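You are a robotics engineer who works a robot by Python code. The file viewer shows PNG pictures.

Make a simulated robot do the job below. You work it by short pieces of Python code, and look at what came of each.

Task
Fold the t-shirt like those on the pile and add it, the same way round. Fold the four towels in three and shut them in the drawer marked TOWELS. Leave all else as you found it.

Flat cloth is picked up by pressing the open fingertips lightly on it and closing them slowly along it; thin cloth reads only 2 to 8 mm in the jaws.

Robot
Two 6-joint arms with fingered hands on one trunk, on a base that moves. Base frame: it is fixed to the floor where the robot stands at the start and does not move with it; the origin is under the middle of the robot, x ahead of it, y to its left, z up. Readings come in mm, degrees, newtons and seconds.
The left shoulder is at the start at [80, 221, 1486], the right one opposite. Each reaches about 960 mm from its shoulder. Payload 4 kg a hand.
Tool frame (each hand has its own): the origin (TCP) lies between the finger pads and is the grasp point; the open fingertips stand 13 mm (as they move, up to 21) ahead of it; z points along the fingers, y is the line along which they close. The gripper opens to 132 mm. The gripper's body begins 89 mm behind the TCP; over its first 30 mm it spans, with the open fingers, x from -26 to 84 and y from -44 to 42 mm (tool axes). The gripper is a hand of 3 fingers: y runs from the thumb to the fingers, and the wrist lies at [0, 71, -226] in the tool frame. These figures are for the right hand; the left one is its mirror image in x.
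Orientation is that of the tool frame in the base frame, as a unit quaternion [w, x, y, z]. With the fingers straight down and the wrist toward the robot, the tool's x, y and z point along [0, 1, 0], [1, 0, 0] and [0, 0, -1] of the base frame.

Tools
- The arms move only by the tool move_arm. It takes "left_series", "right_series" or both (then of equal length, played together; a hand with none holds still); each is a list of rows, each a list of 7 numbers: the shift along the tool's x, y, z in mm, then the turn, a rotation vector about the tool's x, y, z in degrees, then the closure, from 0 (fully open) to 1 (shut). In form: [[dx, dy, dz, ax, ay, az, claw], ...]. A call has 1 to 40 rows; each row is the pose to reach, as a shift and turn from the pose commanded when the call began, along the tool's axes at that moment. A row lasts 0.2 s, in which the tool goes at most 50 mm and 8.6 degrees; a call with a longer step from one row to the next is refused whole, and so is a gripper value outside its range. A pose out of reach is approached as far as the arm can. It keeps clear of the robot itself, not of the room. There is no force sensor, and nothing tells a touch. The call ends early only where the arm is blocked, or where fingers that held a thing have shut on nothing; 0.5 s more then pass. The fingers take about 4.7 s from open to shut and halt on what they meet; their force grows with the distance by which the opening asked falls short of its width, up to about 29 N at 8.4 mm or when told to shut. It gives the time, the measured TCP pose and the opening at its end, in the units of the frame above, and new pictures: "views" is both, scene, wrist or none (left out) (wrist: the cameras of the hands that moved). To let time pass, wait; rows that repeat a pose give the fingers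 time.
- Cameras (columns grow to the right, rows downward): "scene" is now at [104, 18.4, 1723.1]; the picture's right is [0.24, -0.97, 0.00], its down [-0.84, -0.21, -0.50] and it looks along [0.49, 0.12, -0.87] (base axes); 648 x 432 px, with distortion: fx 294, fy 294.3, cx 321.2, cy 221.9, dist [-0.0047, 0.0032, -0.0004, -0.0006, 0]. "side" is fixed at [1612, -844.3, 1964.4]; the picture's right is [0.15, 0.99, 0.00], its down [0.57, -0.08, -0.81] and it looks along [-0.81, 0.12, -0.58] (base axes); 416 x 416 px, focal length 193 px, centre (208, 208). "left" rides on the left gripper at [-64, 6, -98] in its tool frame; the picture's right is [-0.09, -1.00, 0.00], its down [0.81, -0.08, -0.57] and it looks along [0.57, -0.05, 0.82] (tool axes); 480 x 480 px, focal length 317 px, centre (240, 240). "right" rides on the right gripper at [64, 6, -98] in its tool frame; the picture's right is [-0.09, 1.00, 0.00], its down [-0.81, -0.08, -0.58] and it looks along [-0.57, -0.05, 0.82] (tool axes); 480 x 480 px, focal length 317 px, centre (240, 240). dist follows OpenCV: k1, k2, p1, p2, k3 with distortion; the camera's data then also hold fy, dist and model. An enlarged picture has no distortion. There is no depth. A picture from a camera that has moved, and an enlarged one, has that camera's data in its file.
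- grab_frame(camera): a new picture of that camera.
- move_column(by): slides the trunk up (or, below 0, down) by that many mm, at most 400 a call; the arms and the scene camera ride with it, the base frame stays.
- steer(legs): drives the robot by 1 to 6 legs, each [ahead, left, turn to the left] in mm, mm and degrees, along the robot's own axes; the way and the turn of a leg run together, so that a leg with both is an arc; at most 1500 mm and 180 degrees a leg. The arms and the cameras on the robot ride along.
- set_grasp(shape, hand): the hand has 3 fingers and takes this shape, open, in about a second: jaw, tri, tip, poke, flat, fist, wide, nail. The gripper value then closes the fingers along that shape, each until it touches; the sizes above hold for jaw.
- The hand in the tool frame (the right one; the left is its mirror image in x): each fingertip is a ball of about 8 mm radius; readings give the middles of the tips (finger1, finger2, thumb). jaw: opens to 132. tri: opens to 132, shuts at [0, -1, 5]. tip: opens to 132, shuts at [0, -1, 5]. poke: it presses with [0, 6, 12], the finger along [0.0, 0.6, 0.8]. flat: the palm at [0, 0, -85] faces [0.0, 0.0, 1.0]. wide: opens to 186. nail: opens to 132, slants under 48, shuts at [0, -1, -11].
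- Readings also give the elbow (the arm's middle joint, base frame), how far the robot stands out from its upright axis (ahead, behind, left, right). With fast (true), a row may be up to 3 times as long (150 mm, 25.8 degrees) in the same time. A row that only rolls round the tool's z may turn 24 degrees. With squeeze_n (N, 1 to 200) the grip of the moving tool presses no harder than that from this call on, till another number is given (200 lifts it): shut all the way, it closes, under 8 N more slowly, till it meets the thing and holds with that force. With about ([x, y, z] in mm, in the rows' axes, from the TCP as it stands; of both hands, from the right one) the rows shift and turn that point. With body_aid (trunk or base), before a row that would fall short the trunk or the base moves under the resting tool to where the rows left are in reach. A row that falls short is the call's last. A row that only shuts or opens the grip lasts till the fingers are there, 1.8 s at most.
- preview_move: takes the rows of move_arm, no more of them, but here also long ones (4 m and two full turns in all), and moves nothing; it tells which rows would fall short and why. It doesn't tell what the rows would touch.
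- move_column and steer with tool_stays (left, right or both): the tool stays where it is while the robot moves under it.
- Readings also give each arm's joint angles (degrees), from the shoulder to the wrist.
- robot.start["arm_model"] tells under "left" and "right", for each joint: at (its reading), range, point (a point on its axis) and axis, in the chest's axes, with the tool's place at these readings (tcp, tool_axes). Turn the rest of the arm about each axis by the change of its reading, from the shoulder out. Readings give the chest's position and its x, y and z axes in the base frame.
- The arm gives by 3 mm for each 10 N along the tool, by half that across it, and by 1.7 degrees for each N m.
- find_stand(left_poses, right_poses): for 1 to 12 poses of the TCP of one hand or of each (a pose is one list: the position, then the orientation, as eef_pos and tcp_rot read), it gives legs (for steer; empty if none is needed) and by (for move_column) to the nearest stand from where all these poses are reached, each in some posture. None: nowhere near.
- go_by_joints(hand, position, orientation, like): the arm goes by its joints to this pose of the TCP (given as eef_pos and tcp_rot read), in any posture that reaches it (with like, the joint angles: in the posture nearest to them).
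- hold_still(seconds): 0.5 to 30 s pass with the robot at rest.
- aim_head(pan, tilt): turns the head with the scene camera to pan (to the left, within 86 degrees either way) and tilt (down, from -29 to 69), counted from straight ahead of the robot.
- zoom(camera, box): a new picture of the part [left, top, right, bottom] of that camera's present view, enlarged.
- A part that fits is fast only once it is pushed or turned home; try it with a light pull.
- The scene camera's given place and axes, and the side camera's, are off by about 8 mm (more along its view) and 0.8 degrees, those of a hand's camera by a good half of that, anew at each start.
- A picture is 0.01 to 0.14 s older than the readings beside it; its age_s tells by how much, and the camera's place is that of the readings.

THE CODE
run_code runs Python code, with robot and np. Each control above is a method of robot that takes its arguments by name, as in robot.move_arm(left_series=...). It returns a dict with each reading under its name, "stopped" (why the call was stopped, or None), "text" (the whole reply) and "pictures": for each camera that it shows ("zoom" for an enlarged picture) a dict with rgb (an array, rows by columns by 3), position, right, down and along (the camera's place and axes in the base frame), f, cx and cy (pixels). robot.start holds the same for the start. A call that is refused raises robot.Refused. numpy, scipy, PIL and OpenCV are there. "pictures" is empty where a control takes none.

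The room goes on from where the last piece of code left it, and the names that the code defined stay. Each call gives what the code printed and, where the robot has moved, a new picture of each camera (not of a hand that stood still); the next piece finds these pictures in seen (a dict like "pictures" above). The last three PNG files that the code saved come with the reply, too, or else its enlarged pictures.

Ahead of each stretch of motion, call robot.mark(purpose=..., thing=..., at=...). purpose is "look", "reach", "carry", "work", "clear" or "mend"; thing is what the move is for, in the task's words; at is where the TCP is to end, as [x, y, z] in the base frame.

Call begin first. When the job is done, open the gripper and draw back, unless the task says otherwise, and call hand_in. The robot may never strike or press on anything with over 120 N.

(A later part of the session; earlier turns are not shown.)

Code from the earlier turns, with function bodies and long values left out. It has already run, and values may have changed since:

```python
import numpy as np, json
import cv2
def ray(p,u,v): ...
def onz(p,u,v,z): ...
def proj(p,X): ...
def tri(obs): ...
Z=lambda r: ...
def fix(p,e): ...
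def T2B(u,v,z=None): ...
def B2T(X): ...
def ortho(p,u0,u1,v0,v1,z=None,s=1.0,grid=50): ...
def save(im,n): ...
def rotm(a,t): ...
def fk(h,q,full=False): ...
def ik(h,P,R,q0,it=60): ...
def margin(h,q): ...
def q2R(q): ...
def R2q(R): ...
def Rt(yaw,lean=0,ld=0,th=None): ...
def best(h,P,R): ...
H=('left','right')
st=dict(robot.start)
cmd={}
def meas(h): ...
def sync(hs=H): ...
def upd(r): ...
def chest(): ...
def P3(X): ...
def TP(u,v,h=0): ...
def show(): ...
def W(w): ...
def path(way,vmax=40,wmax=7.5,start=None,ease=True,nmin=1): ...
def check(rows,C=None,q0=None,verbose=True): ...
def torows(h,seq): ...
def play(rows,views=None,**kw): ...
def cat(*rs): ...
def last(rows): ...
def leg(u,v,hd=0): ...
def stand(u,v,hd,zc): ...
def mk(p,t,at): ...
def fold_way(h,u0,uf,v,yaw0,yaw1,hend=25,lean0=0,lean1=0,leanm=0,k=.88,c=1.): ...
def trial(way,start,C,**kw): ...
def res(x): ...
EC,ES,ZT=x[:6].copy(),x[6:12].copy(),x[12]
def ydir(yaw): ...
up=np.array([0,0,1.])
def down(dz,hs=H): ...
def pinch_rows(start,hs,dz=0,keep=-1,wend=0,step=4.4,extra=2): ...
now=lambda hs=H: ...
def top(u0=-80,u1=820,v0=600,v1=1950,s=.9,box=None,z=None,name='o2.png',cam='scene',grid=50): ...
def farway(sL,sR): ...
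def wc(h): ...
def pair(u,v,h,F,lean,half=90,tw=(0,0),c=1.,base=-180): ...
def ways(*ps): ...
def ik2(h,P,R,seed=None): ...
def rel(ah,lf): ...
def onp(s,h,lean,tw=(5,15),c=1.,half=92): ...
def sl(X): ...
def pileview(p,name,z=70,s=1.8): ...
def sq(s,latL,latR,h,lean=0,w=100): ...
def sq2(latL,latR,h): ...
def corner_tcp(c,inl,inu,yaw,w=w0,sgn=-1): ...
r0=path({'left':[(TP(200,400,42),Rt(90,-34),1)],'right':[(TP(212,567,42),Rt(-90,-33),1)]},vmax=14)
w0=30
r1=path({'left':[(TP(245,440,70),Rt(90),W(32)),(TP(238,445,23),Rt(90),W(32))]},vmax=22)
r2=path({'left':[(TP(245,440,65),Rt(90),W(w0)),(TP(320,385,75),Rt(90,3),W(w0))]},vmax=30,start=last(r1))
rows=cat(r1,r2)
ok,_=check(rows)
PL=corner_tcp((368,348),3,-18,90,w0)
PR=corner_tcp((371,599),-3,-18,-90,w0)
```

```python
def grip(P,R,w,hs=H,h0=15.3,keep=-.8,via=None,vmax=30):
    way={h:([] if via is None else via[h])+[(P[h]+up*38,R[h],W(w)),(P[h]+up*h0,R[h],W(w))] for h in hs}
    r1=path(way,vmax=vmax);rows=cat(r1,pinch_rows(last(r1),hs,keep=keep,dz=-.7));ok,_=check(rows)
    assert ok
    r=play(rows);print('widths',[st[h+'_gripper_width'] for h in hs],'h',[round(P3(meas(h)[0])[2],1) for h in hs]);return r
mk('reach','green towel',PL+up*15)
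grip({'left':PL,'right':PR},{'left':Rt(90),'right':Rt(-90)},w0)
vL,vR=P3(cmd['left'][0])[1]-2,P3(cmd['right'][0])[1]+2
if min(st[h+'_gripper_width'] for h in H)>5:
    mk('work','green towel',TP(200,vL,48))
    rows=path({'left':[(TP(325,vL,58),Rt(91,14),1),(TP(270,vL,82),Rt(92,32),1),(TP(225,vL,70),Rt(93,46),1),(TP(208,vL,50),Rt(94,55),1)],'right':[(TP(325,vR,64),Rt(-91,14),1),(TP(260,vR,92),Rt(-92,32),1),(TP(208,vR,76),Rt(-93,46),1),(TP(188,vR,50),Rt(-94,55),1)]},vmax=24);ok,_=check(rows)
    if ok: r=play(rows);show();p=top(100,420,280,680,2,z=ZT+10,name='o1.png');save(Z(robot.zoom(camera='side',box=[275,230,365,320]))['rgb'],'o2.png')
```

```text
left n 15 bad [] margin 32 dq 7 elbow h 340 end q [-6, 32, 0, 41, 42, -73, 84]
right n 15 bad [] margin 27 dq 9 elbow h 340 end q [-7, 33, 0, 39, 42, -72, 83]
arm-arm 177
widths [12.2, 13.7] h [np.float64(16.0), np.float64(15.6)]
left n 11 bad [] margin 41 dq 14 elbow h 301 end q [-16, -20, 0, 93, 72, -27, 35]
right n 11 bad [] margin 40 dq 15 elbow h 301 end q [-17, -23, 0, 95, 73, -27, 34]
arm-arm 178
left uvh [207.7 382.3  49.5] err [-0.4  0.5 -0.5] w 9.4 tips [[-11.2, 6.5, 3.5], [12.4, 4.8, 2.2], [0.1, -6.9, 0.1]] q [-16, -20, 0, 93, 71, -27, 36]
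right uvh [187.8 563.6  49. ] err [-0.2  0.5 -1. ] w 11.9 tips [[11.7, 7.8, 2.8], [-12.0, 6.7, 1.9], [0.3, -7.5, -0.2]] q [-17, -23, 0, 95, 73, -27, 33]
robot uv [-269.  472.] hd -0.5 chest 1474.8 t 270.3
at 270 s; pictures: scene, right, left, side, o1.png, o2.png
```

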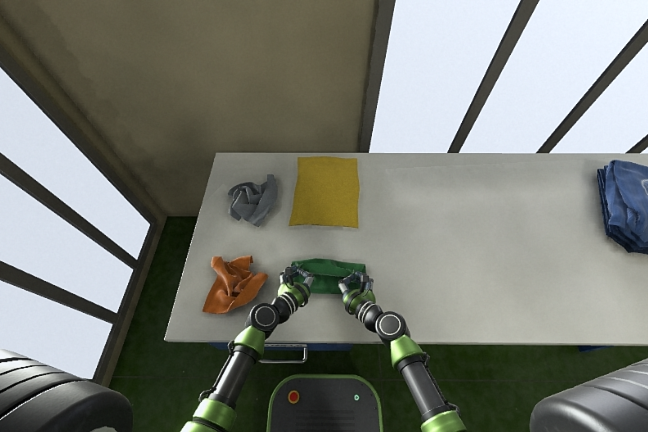

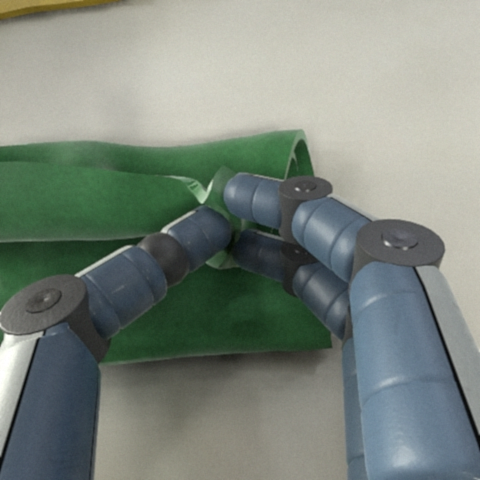

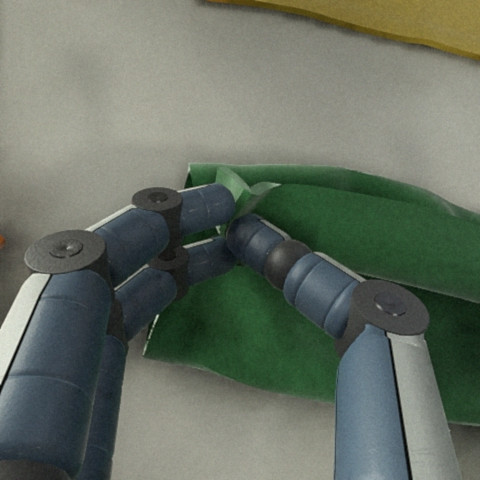

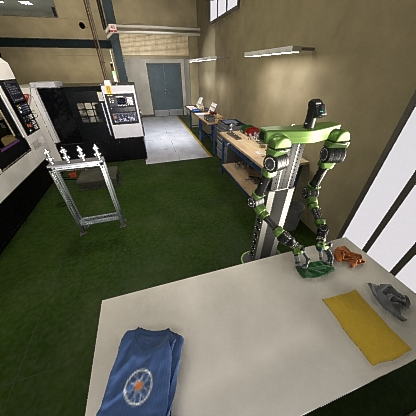

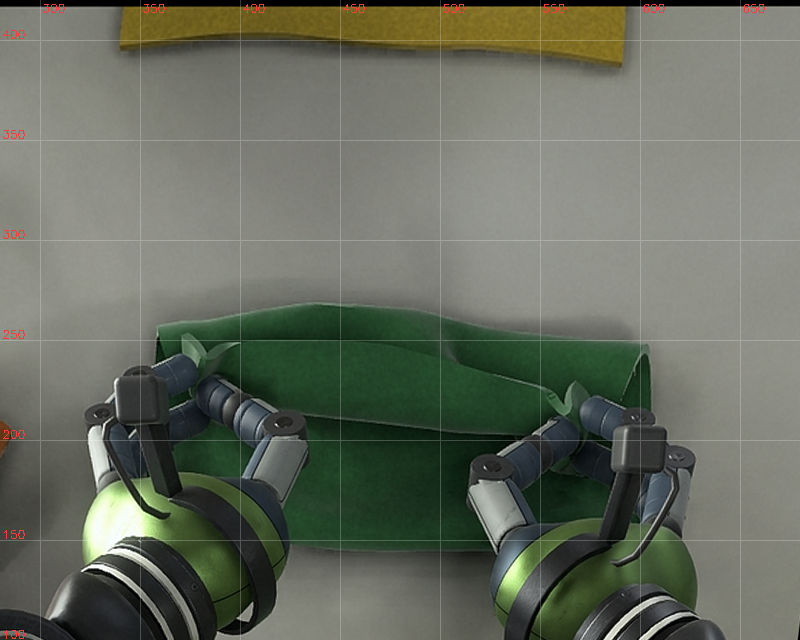

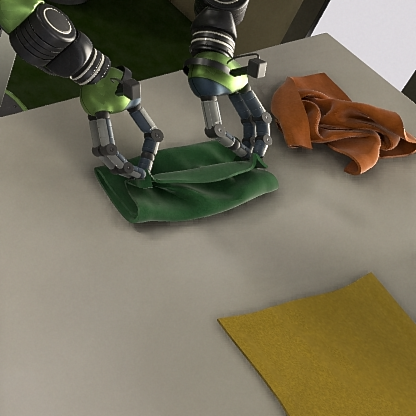

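```python
r0=path({'left':[(TP(206,vL,44),Rt(94,56),1)],'right':[(TP(194,vR,44),Rt(-94,56),1)]},vmax=8)
play(r0);mk('clear','green towel',TP(130,360,110))
r1=path({'left':[(TP(203,vL-8,44),Rt(94,56),W(30))],'right':[(TP(191,vR+8,44),Rt(-94,56),W(30))]},ease=False,nmin=6)
r2=path({'left':[(TP(160,362,66),Rt(96,45),W(30)),(TP(140,345,115),Rt(100,28),W(30))],'right':[(TP(150,585,66),Rt(-96,45),W(30)),(TP(140,600,115),Rt(-100,28),W(30))]},vmax=28,start=last(r1))
rows=cat(r1,r2);ok,_=check(rows)
if ok: r=play(rows);show();p=top(100,420,280,680,2,z=ZT+12,name='o1.png');save(Z(robot.zoom(camera='side',box=[275,230,365,320]))['rgb'],'o2.png')
```

```text
left n 13 bad [] margin 28 dq 12 elbow h 313 end q [-6, -25, 0, 119, 41, -61, 86]
right n 13 bad [] margin 28 dq 12 elbow h 315 end q [-6, -25, 0, 119, 41, -62, 86]
arm-arm 184
left uvh [140.2 345.7 113.8] err [ 0.3 -0.6 -1.2] w 29.9 tips [[-11.9, 23.2, 4.8], [12.4, 22.2, 4.9], [0.5, -24.5, 3.6]] q [-7, -26, 0, 119, 41, -60, 87]
right uvh [140.  599.2 113.1] err [-0.1  0.8 -1.9] w 30.2 tips [[11.8, 22.9, 4.3], [-11.8, 23.7, 5.3], [-0.5, -24.3, 3.5]] q [-6, -26, 0, 119, 42, -61, 86]
robot uv [-269.  472.] hd -0.5 chest 1474.8 t 275.5
at 276 s; pictures: scene, right, left, side, o1.png, o2.png
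```

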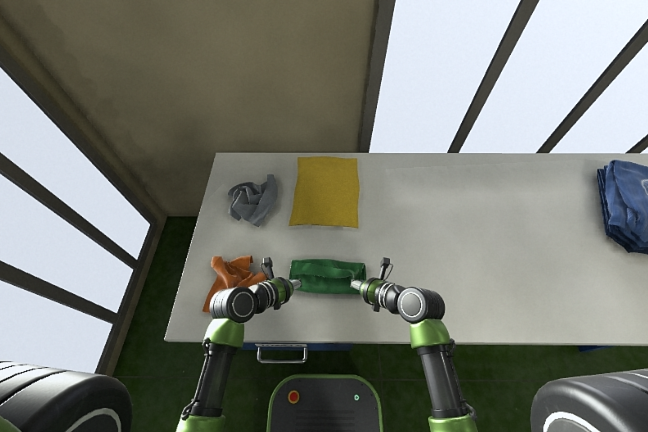

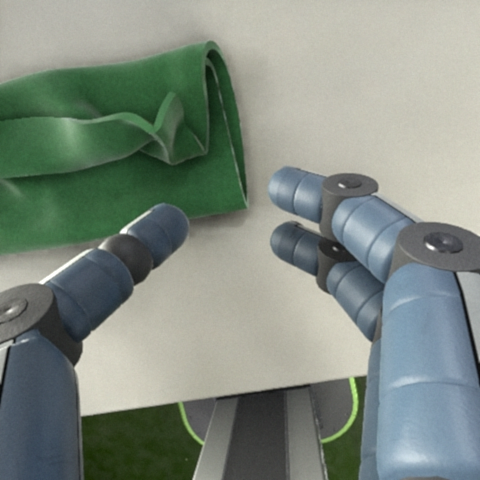

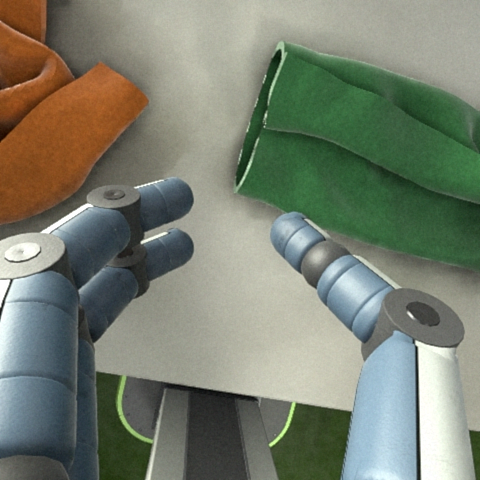

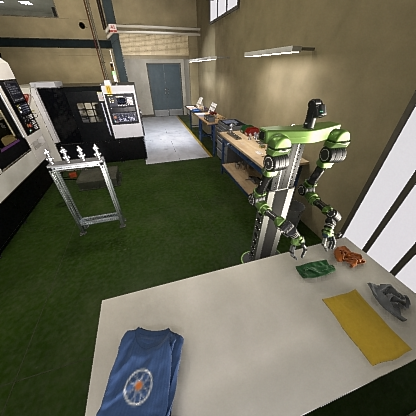

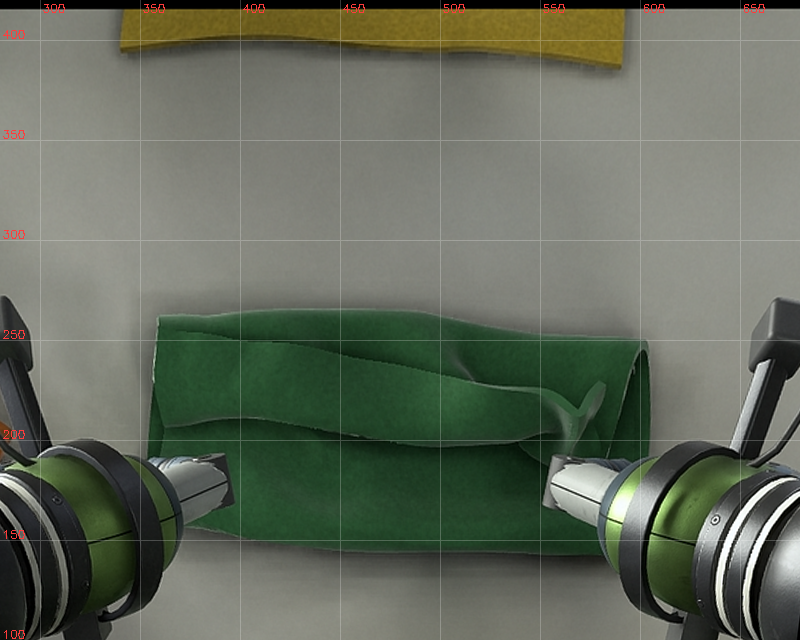

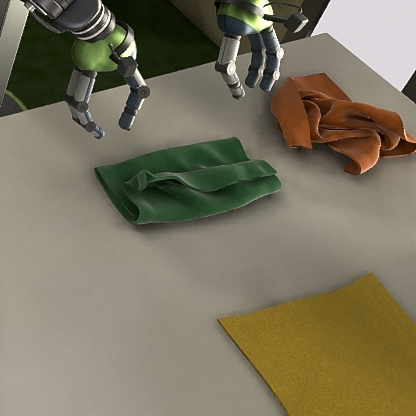

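```python
g1,g2=wc('left'),wc('right');sd=fix(Z(robot.zoom(camera='side',box=[290,245,340,295])),ES);sc=fix(Z(robot.zoom(camera='scene',box=[280,245,378,305])),EC)
def stereo(pa,pb,u0,u1,v0,v1,hs=range(0,70,2),s=1,win=15):
    cost=[]
    for hh in hs:
        ims=[]
        for p_ in (pa,pb):
            g_=cv2.cvtColor(ortho(p_,u0,u1,v0,v1,z=ZT+hh,s=s,grid=0),cv2.COLOR_RGB2GRAY).astype(np.float32)
            g_=cv2.GaussianBlur(g_,(0,0),.8)-cv2.GaussianBlur(g_,(0,0),4);ims.append(g_)
        bl=lambda a:cv2.GaussianBlur(a,(0,0),win/3)
        cost.append(bl(ims[0]*ims[1])/np.sqrt(bl(ims[0]**2)*bl(ims[1]**2)+1e-3))
    cost=np.array(cost);return np.array(list(hs))[cost.argmax(0)],cost.max(0)
save(np.concatenate([np.clip(ortho(p_,130,290,330,620,z=ZT+28,s=3,grid=20)*1.5,0,255).astype(np.uint8) for p_ in (sc,sd)],0),'o1.png')
save(np.concatenate([np.clip(ortho(p_,130,290,330,620,z=ZT+28,s=3,grid=20)*1.3,0,255).astype(np.uint8) for p_ in (g1,g2)],0),'o2.png')
save(np.clip(sd['rgb']*1.6,0,255).astype(np.uint8),'o3.png')
```

```text
at 276 s; pictures: o1.png, o2.png, o3.png
```

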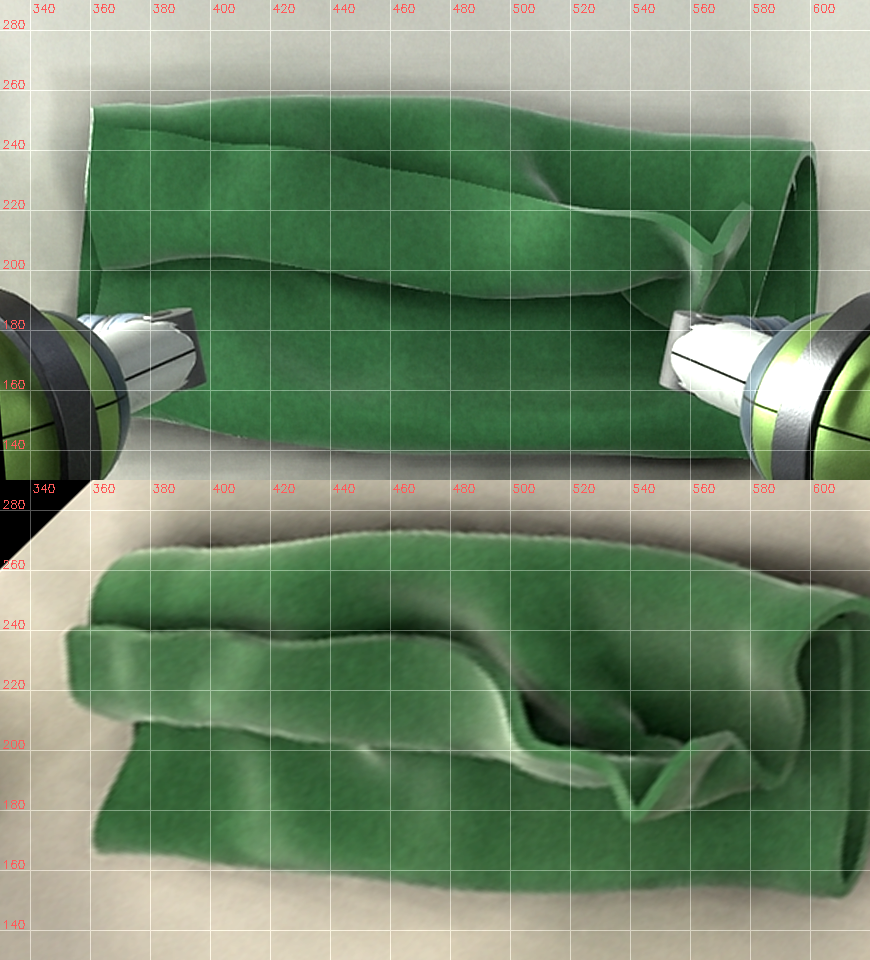

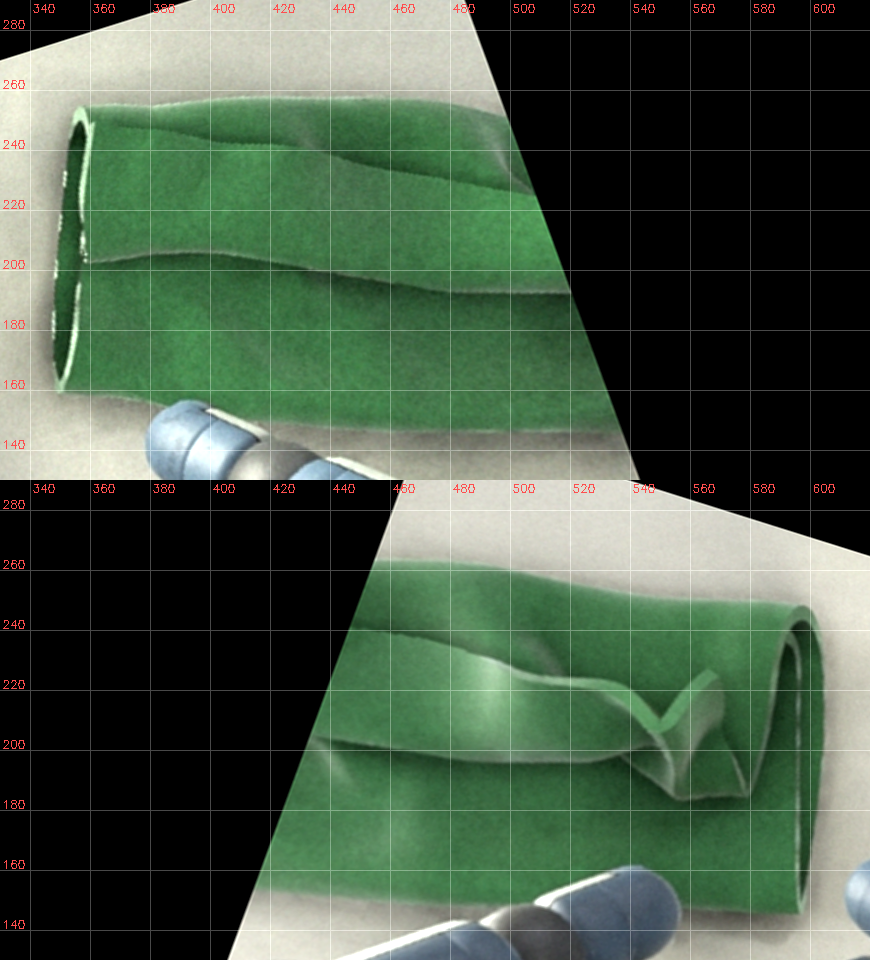

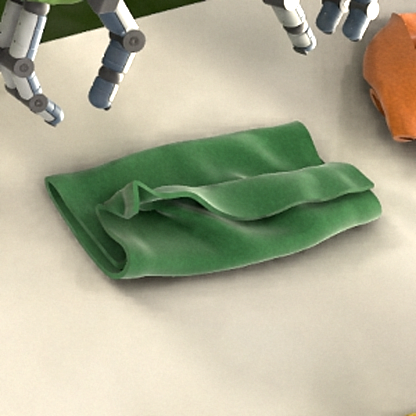

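```python
mk('mend','green towel',TP(160,375,35))
def thumb(h,pts,yaw,w,lean=0):
    R=Rt(yaw,lean);off=R@np.array([0,-(w+18)/2,4.]);return [(TP(*a)-off,R,W(w)) for a in pts]
r1=path({'left':thumb('left',[(245,398,85),(259,398,31)],92,36),'right':thumb('right',[(235,528,90),(246,528,43)],-92,30)},vmax=30)
r2=path({'left':thumb('left',[(240,398,32),(220,398,44),(195,398,46),(168,398,33),(155,398,50),(200,398,110)],92,36),
         'right':thumb('right',[(226,528,42),(206,528,44),(186,528,42),(160,528,33),(148,528,50),(200,528,110)],-92,30)},vmax=16,start=last(r1))
rows=cat(r1,r2);ok,_=check(rows)
if ok: r=play(rows);p=top(100,420,280,680,2,z=ZT+12,name='o1.png');save(Z(robot.zoom(camera='side',box=[285,240,345,300]))['rgb'],'o2.png')
```

```text
left n 23 bad [] margin 22 dq 9 elbow h 301 end q [-7, 2, 0, 100, 40, -93, 105]
right n 23 bad [] margin 23 dq 8 elbow h 301 end q [-10, 3, 0, 99, 39, -92, 107]
arm-arm 181
at 281 s; pictures: scene, right, left, side, o1.png, o2.png
```

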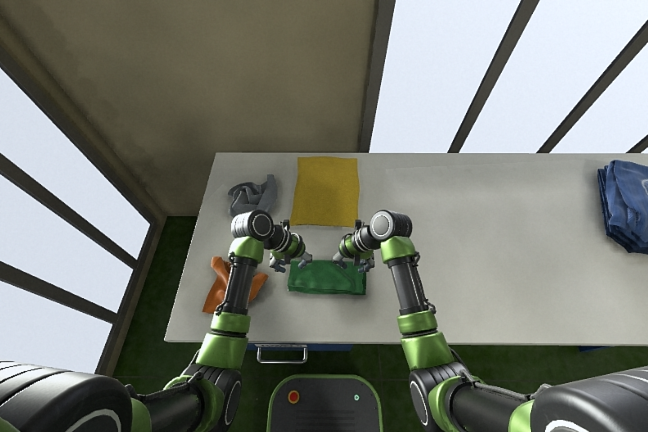

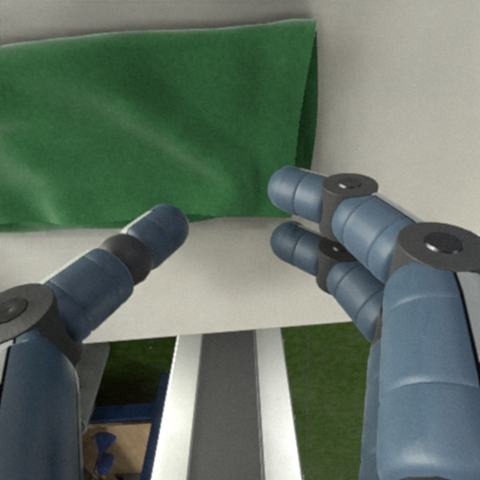

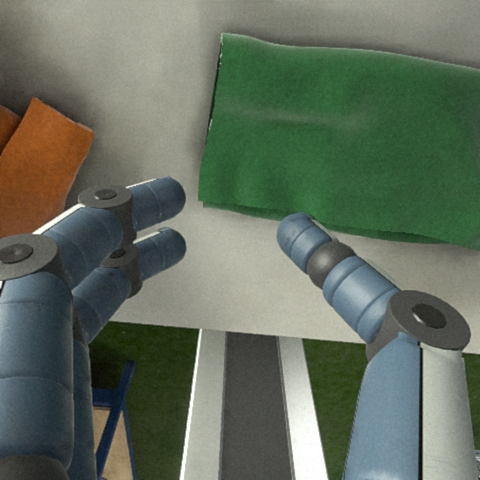

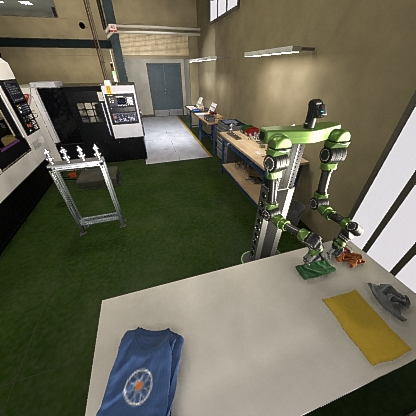

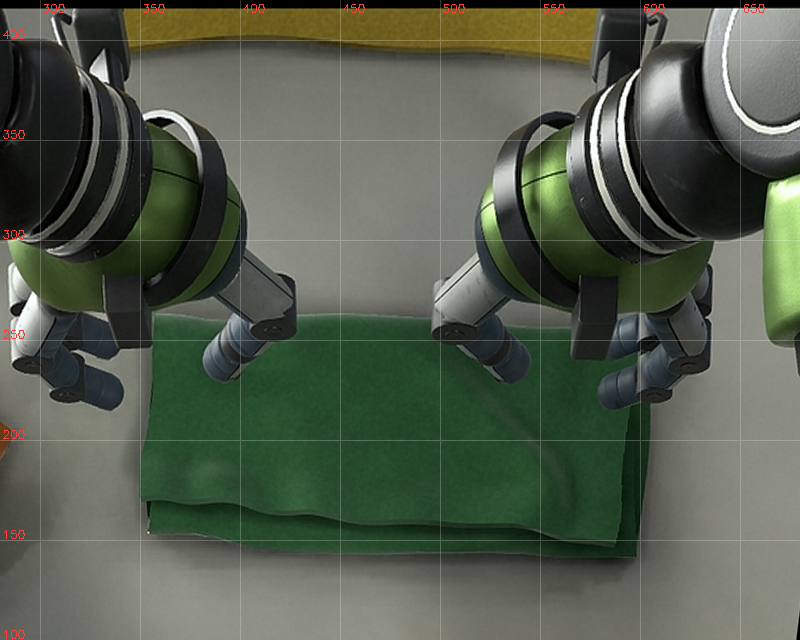

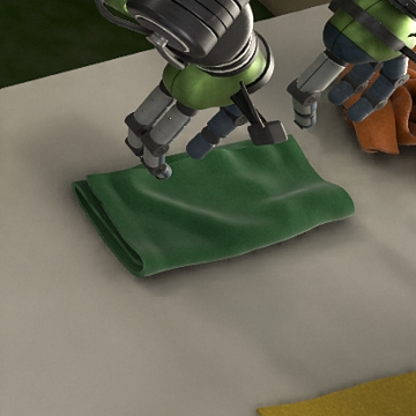

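```python
def diag(c,yaw,w=28,ins=14): return TP(*c)-ydir(yaw)*(ins+(w+17)/2)
w0=28
PL=diag((400,340),130);PR=diag((392,592),-134);print(P3(PL),P3(PR))
C=stand(-90,470,0,1430)
trial({'left':[(TP(400,378,70),Rt(130,8),1),(TP(290,378,100),Rt(128,15),1),(TP(330,378,80),Rt(126,-10),1),(TP(380,378,42),Rt(124,-25),1)],'right':[(TP(400,555,70),Rt(-130,8),1),(TP(290,555,100),Rt(-128,15),1),(TP(330,555,80),Rt(-126,-10),1),(TP(380,555,42),Rt(-124,-25),1)]},{'left':(PL+up*15,Rt(130),1),'right':(PR+up*15,Rt(-134),1)},C)
trial({'left':[(TP(480,385,65),Rt(52,15),1),(TP(425,385,85),Rt(55,32),1),(TP(360,385,48),Rt(58,50),1)],'right':[(TP(480,565,65),Rt(-52,15),1),(TP(425,565,85),Rt(-55,32),1),(TP(360,565,48),Rt(-58,50),1)]},{'left':(diag((540,348),50)+up*15,Rt(50),1),'right':(diag((538,600),-50)+up*15,Rt(-50),1)},C)
```

```text
[423.462 367.961   0.   ] [417.355 565.744   0.   ]
 start left [ -9.   2.   0.  91.  28. -64. 133.] 0 elbow [ 126.  212. -373.]
 start right [-11.   0.   0.  93.  25. -61. 139.] 0 elbow [ 118. -214. -374.]
left n 13 bad [] margin 20 dq 10 elbow h 256 end q [-9, 11, 0, 83, 32, -89, 141]
right n 13 bad [] margin 20 dq 10 elbow h 256 end q [-10, 11, 0, 83, 32, -89, 142]
arm-arm 174
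 start left [  -7.   36.    0.   42.   33. -100.   56.] 0 elbow [ 325.  189. -281.]
 start right [  -7.   35.    0.   43.   33. -101.   56.] 0 elbow [ 322. -194. -285.]
left n 9 bad [] margin 11 dq 16 elbow h 256 end q [-19, -22, 0, 110, 28, -57, 53]
right n 9 bad [] margin 10 dq 16 elbow h 256 end q [-17, -23, 0, 111, 30, -58, 50]
arm-arm 178
at 281 s; pictures: none, as the robot has not moved
```

```python
mk('reach','yellow towel',PL+up*15)
r=upd(robot.steer(legs=[leg(-90,470,0)]));sync()
r=upd(robot.move_column(by=-45));sync();show()
grip({'left':PL,'right':PR},{'left':Rt(130),'right':Rt(-134)},w0)
print(P3(cmd['left'][0]),P3(cmd['right'][0]))
```

```text
left uvh [378.2 364.4  68.2] err [0. 0. 0.] w 35.3 tips [[-12.0, 26.7, 5.0], [12.2, 26.0, 5.0], [-0.2, -27.0, 3.3]] q [-7, 1, 0, 101, 39, -93, 105]
right uvh [379.3 544.7  67.2] err [0. 0. 0.] w 30.2 tips [[11.8, 22.9, 4.3], [-11.8, 23.7, 5.3], [-0.5, -24.3, 3.5]] q [-11, 2, 0, 100, 39, -92, 107]
robot uv [-90. 468.] hd 0.3 chest 1430.3 t 284.6
left n 18 bad [] margin 23 dq 5 elbow h 260 end q [-11, 4, 0, 89, 27, -63, 134]
right n 18 bad [] margin 24 dq 6 elbow h 259 end q [-11, 2, 0, 91, 25, -61, 140]
arm-arm 181
widths [5.4, 0.0] h [np.float64(15.9), np.float64(18.3)]
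[429.633 375.315  14.6  ] [424.024 558.838  14.6  ]
at 289 s; pictures: scene, right, left, side
```

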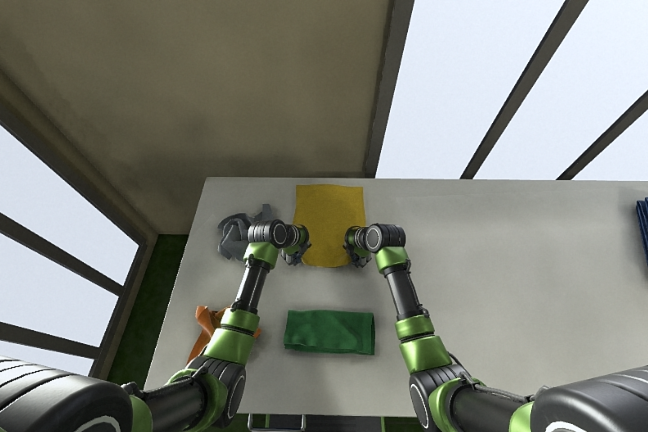

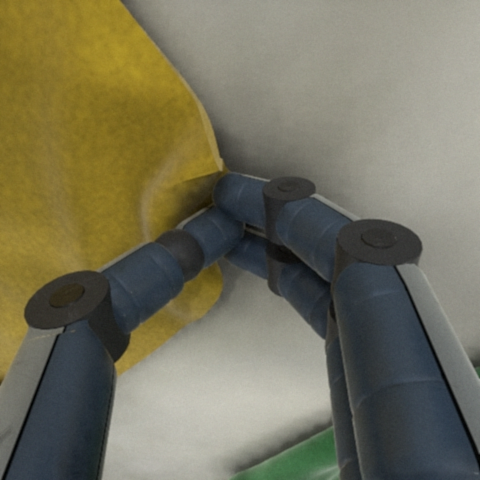

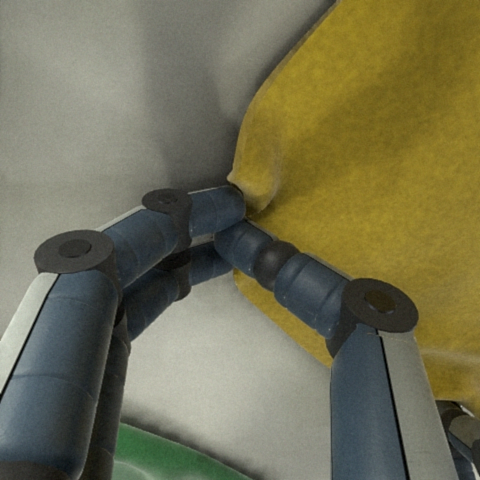

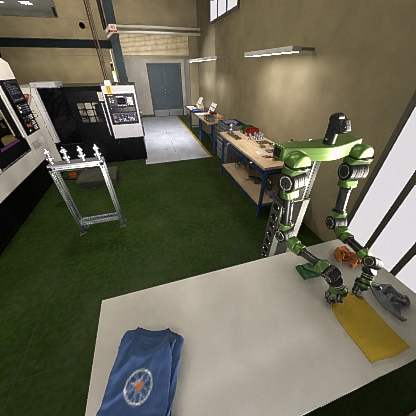

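```python
show()
mk('mend','yellow towel',TP(420,368,35))
w0=38
r1=path({'left':[(cmd['left'][0]+up*10,Rt(128),W(16)),(TP(420,368,40),Rt(104),W(w0))],'right':[(cmd['right'][0]+up*12,Rt(-132),W(16)),(TP(414,565,40),Rt(-104),W(w0))]},vmax=14)
r=play(r1);show()
def hview(h,u0,u1,v0,v1,z=7,s=3): return np.clip(ortho(wc(h),u0,u1,v0,v1,z=ZT+z,s=s,grid=20)*1.4,0,255).astype(np.uint8)
save(np.concatenate([hview('left',360,500,300,440),hview('right',360,500,500,640)],1),'o1.png');p=top(360,780,300,650,2,z=ZT+7,name='o2.png')
```

```text
left uvh [430.5 375.2  15.9] err [0.8 0.2 1.3] w 5.4 tips [[-12.4, 2.9, 2.3], [12.3, 4.6, 2.3], [-0.1, -1.8, -0.7]] q [-11, 3, 0, 90, 27, -63, 134]
right uvh [425.  558.   18.3] err [0.8 0.9 3.7] w 0.0 tips [[12.2, 3.0, 4.7], [-12.3, 3.0, 5.8], [-0.1, -3.3, 3.0]] q [-11, 2, 0, 92, 24, -61, 140]
robot uv [-90. 468.] hd 0.3 chest 1430.5 t 289.1
left uvh [419.4 367.5  39.9] err [-0.7  0.4 -0.1] w 37.1 tips [[-11.8, 26.9, 6.7], [12.6, 27.3, 4.2], [1.1, -28.3, 3.8]] q [-8, 5, 0, 92, 37, -82, 111]
right uvh [413.7 565.8  39.8] err [-0.2 -0.8 -0.2] w 37.4 tips [[11.2, 27.2, 5.4], [-12.5, 27.1, 5.6], [-0.3, -27.3, 4.5]] q [-7, 4, 0, 93, 37, -82, 111]
robot uv [-90. 468.] hd 0.3 chest 1430.3 t 292.2
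at 292 s; pictures: scene, right, left, side, o1.png, o2.png
```

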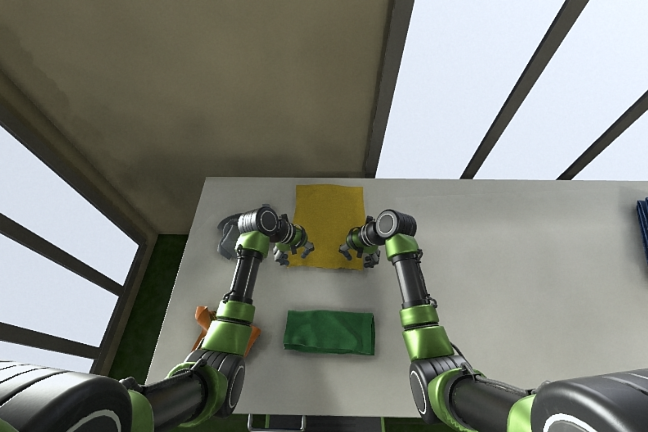

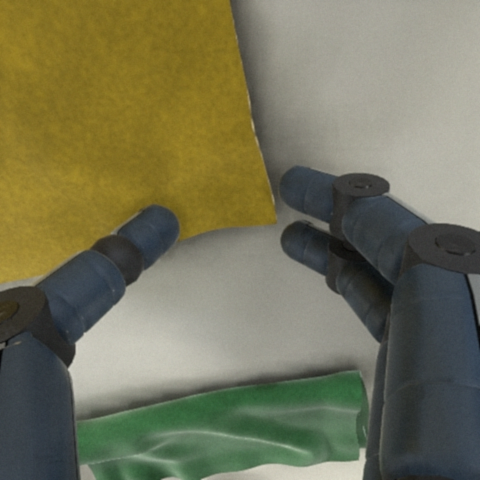

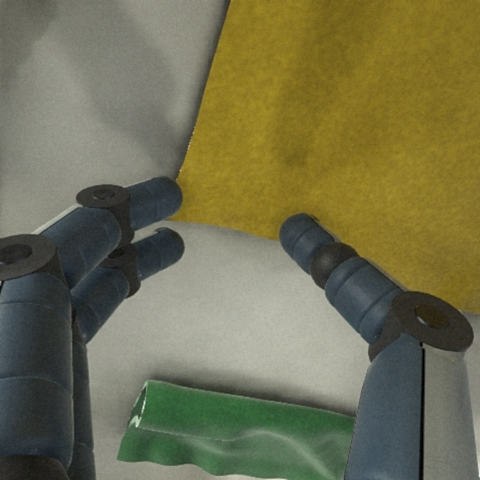

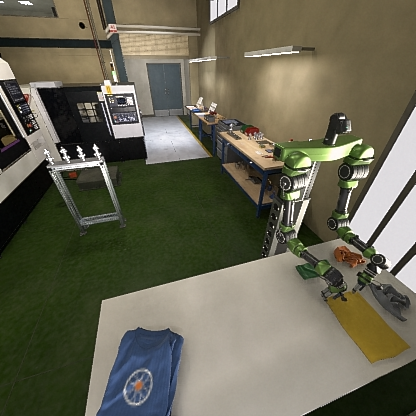

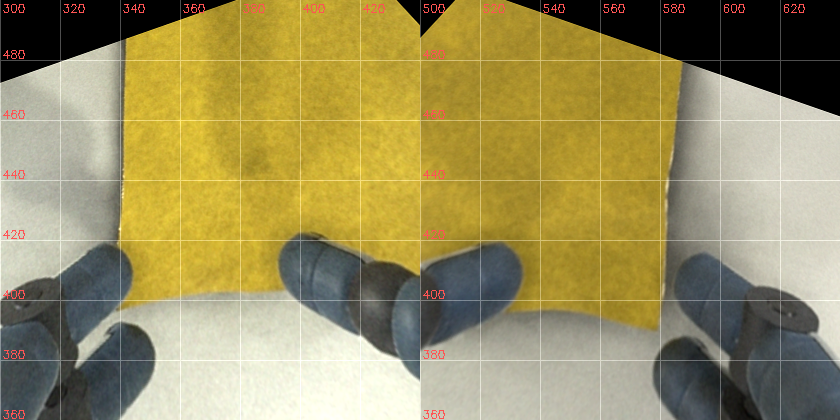

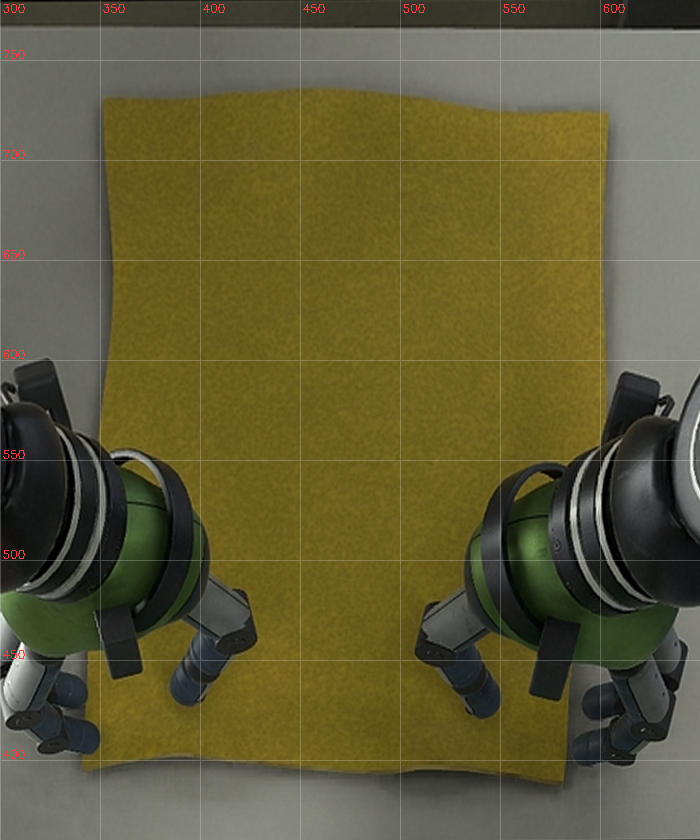

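```python
w0=36
PL=corner_tcp((398,340),7,17,100,w0);PR=corner_tcp((391,581),-7,17,-102,w0)
r1=path({'left':[(PL+up*28,Rt(100),W(w0)),(PL+up*16,Rt(100),W(w0))],'right':[(PR+up*28,Rt(-102),W(w0)),(PR+up*16,Rt(-102),W(w0))]},vmax=12)
r=play(r1);show()
r=play(pinch_rows(now(),H,keep=-.7,dz=-1));show()
```

```text
left uvh [418.9 372.7  19.4] err [-0.7  0.3  3.4] w 35.3 tips [[-12.2, 26.5, 5.1], [12.9, 26.0, 5.8], [-0.5, -27.6, 3.9]] q [-8, 6, 0, 87, 38, -81, 106]
right uvh [413.3 548.4  19.3] err [-0.1 -0.4  3.3] w 36.0 tips [[12.1, 25.5, 5.1], [-12.1, 26.3, 4.5], [0.1, -26.9, 4.3]] q [-10, 5, 0, 88, 37, -79, 109]
robot uv [-90. 468.] hd 0.3 chest 1430.5 t 293.9
left uvh [420.8 383.6  15.5] err [-0.8  0.4  0.5] w 3.2 tips [[-11.6, 1.8, 1.7], [12.0, 1.5, 2.4], [0.5, 0.8, -1.9]] q [-9, 7, 0, 86, 38, -80, 107]
right uvh [415.7 538.2  17.1] err [-0.  -1.   2.1] w 12.6 tips [[12.5, 9.2, 2.3], [-11.3, 10.1, 3.0], [0.5, -7.3, 0.0]] q [-11, 6, 0, 87, 37, -78, 110]
robot uv [-90. 468.] hd 0.3 chest 1430.3 t 296.7
at 297 s; pictures: scene, right, left, side
```

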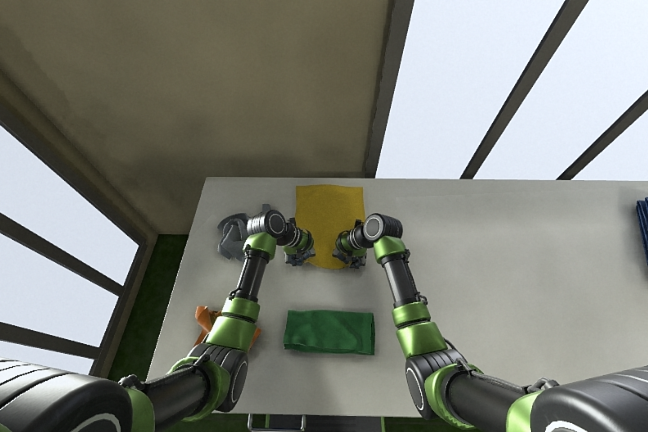

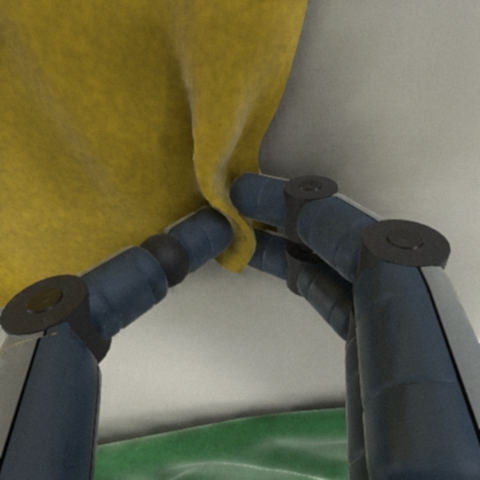

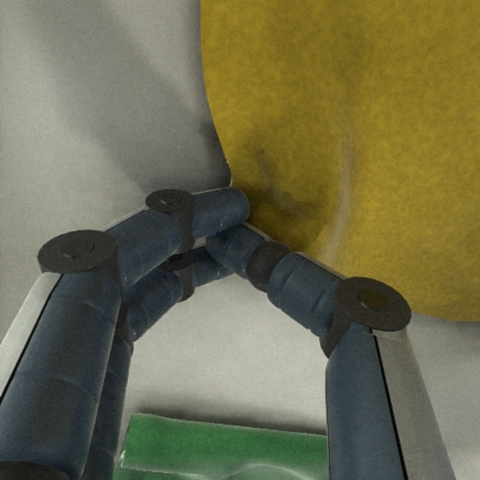

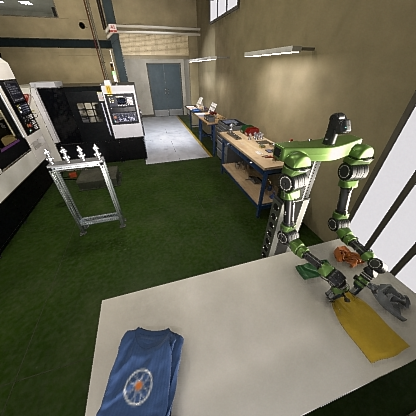

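```python
def Rg(yaw,t=3.2): return Rt(yaw,t,yaw)
r1=path({'left':[(cmd['left'][0]+up*12,Rg(100),W(16)),(TP(421,375,36),Rg(98),W(w0))]},vmax=14)
r=play(r1);save(hview('left',360,500,300,440),'o1.png')
```

```text
at 299 s; pictures: scene, left, side, o1.png
```

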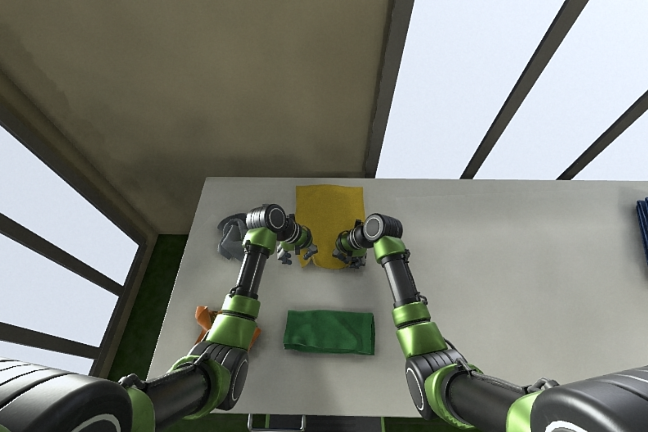

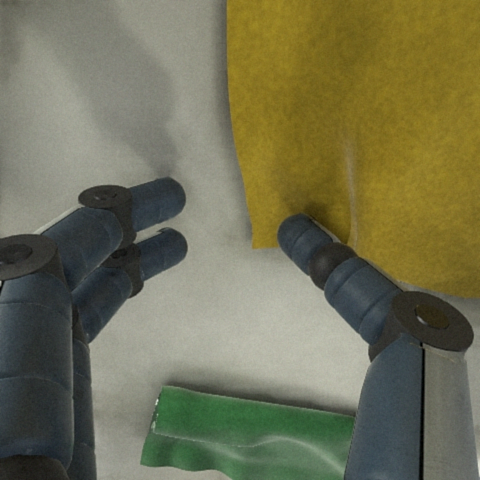

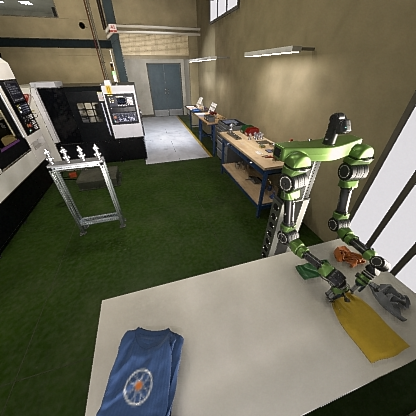

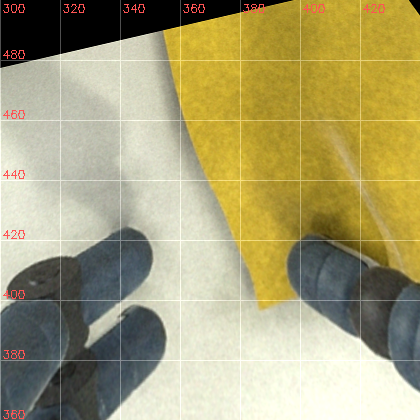

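```python
def byfing(u,v,hb,R,w): return (TP(u,v,hb)-R@np.array([0,(w+16)/2,5.]),R,W(w))
Rd=Rg(98,-14)
r1=path({'left':[byfing(415,390,34,Rd,w0),byfing(415,390,12,Rd,w0)]},vmax=14)
r2=path({'left':[byfing(415,350,12,Rd,w0)]},vmax=10,start=last(r1))
r3=path({'left':[byfing(416,349,12.3,Rg(98),w0)]},wmax=5,start=last(r2))
rows=cat(r1,r2,r3);ok,_=check(rows)
r=play(rows);show();save(wc('left')['rgb'],'o1.png')
r=play(pinch_rows(now(),['left'],keep=-.6,dz=-1.5));show()
```

```text
left n 20 bad [] margin 31 dq 6 elbow h 264 end q [-10, 8, 0, 85, 35, -82, 106]
left uvh [419.4 376.5  19.6] err [-0.  -1.5  3.8] w 36.7 tips [[-11.8, 25.4, 5.0], [12.0, 23.3, 5.0], [-0.7, -26.2, 2.9]] q [-10, 7, 0, 86, 36, -82, 106]
right uvh [415.7 537.2  17.3] err [-0.1 -0.   2.3] w 11.9 tips [[12.0, 10.3, 3.2], [-11.3, 10.1, 3.0], [0.5, -7.3, 0.0]] q [-11, 6, 0, 87, 37, -78, 110]
robot uv [-90. 468.] hd 0.3 chest 1430.3 t 303.5
left uvh [420.2 383.6  16. ] err [-0.9  0.7  1.7] w 13.0 tips [[-11.6, 7.3, 2.6], [12.5, 6.5, 2.0], [-0.2, -8.5, 0.8]] q [-11, 8, 0, 85, 35, -81, 107]
right uvh [415.9 537.2  17.4] err [ 0.1 -0.   2.4] w 11.5 tips [[11.5, 8.2, 2.9], [-11.3, 10.1, 3.0], [0.5, -7.3, 0.0]] q [-11, 6, 0, 87, 37, -78, 110]
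robot uv [-90. 468.] hd 0.3 chest 1430.3 t 306.0
at 306 s; pictures: scene, left, side, o1.png
```

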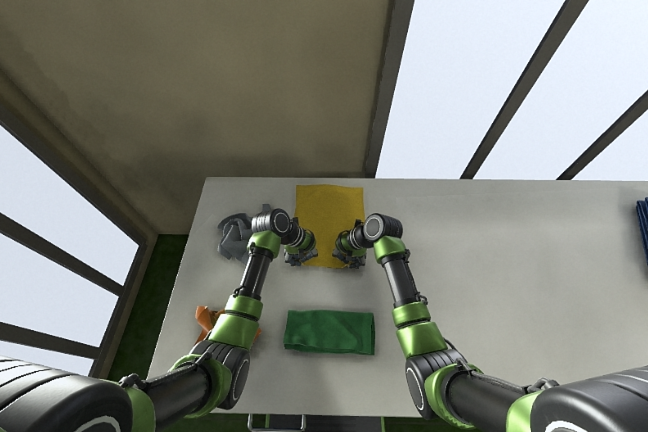

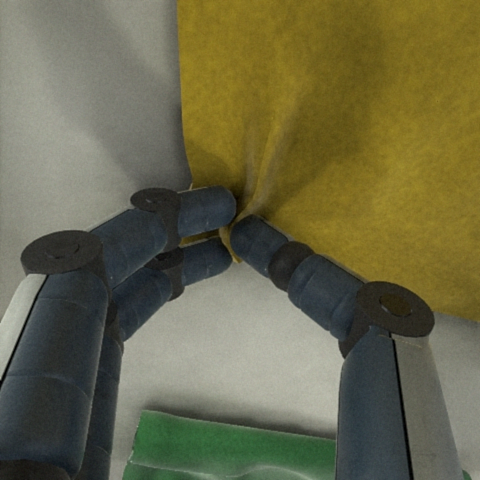

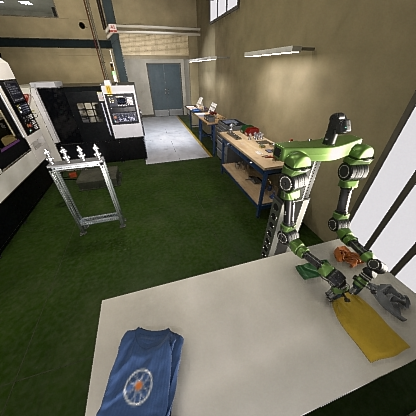

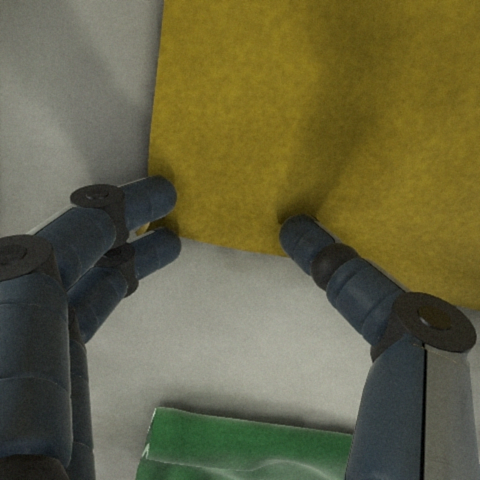

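```python
mk('work','yellow towel',TP(380,386,45))
vL,vR=386,544
rows=path({'left':[(TP(395,385,55),Rt(98,6),1),(TP(330,vL,80),Rt(97,14),1),(TP(255,vL,88),Rt(96,14),1)],'right':[(TP(392,540,55),Rt(-100,6),1),(TP(329,vR,80),Rt(-98,14),1),(TP(255,vR,88),Rt(-96,14),1)]},vmax=24);ok,_=check(rows)
if ok: r=play(rows);show();p=top(130,620,280,680,1.8,z=ZT+7,name='o1.png')
```

```text
left n 11 bad [] margin 21 dq 6 elbow h 256 end q [-18, -25, 0, 126, 34, -73, 107]
right n 11 bad [] margin 21 dq 6 elbow h 256 end q [-20, -25, 0, 126, 33, -72, 109]
arm-arm 148
left uvh [254.6 385.6  88.4] err [-0.4  0.4  0.4] w 11.5 tips [[-11.6, 7.3, 2.6], [12.2, 4.5, 2.4], [-0.8, -9.4, 0.0]] q [-19, -25, 0, 126, 33, -73, 108]
right uvh [254.6 544.2  88.1] err [-0.4 -0.2  0.1] w 11.5 tips [[11.5, 8.2, 2.9], [-12.0, 9.3, 2.9], [0.5, -7.3, 0.0]] q [-20, -26, 0, 126, 33, -72, 109]
robot uv [-90. 468.] hd 0.3 chest 1430.3 t 308.9
at 309 s; pictures: scene, right, left, side, o1.png
```

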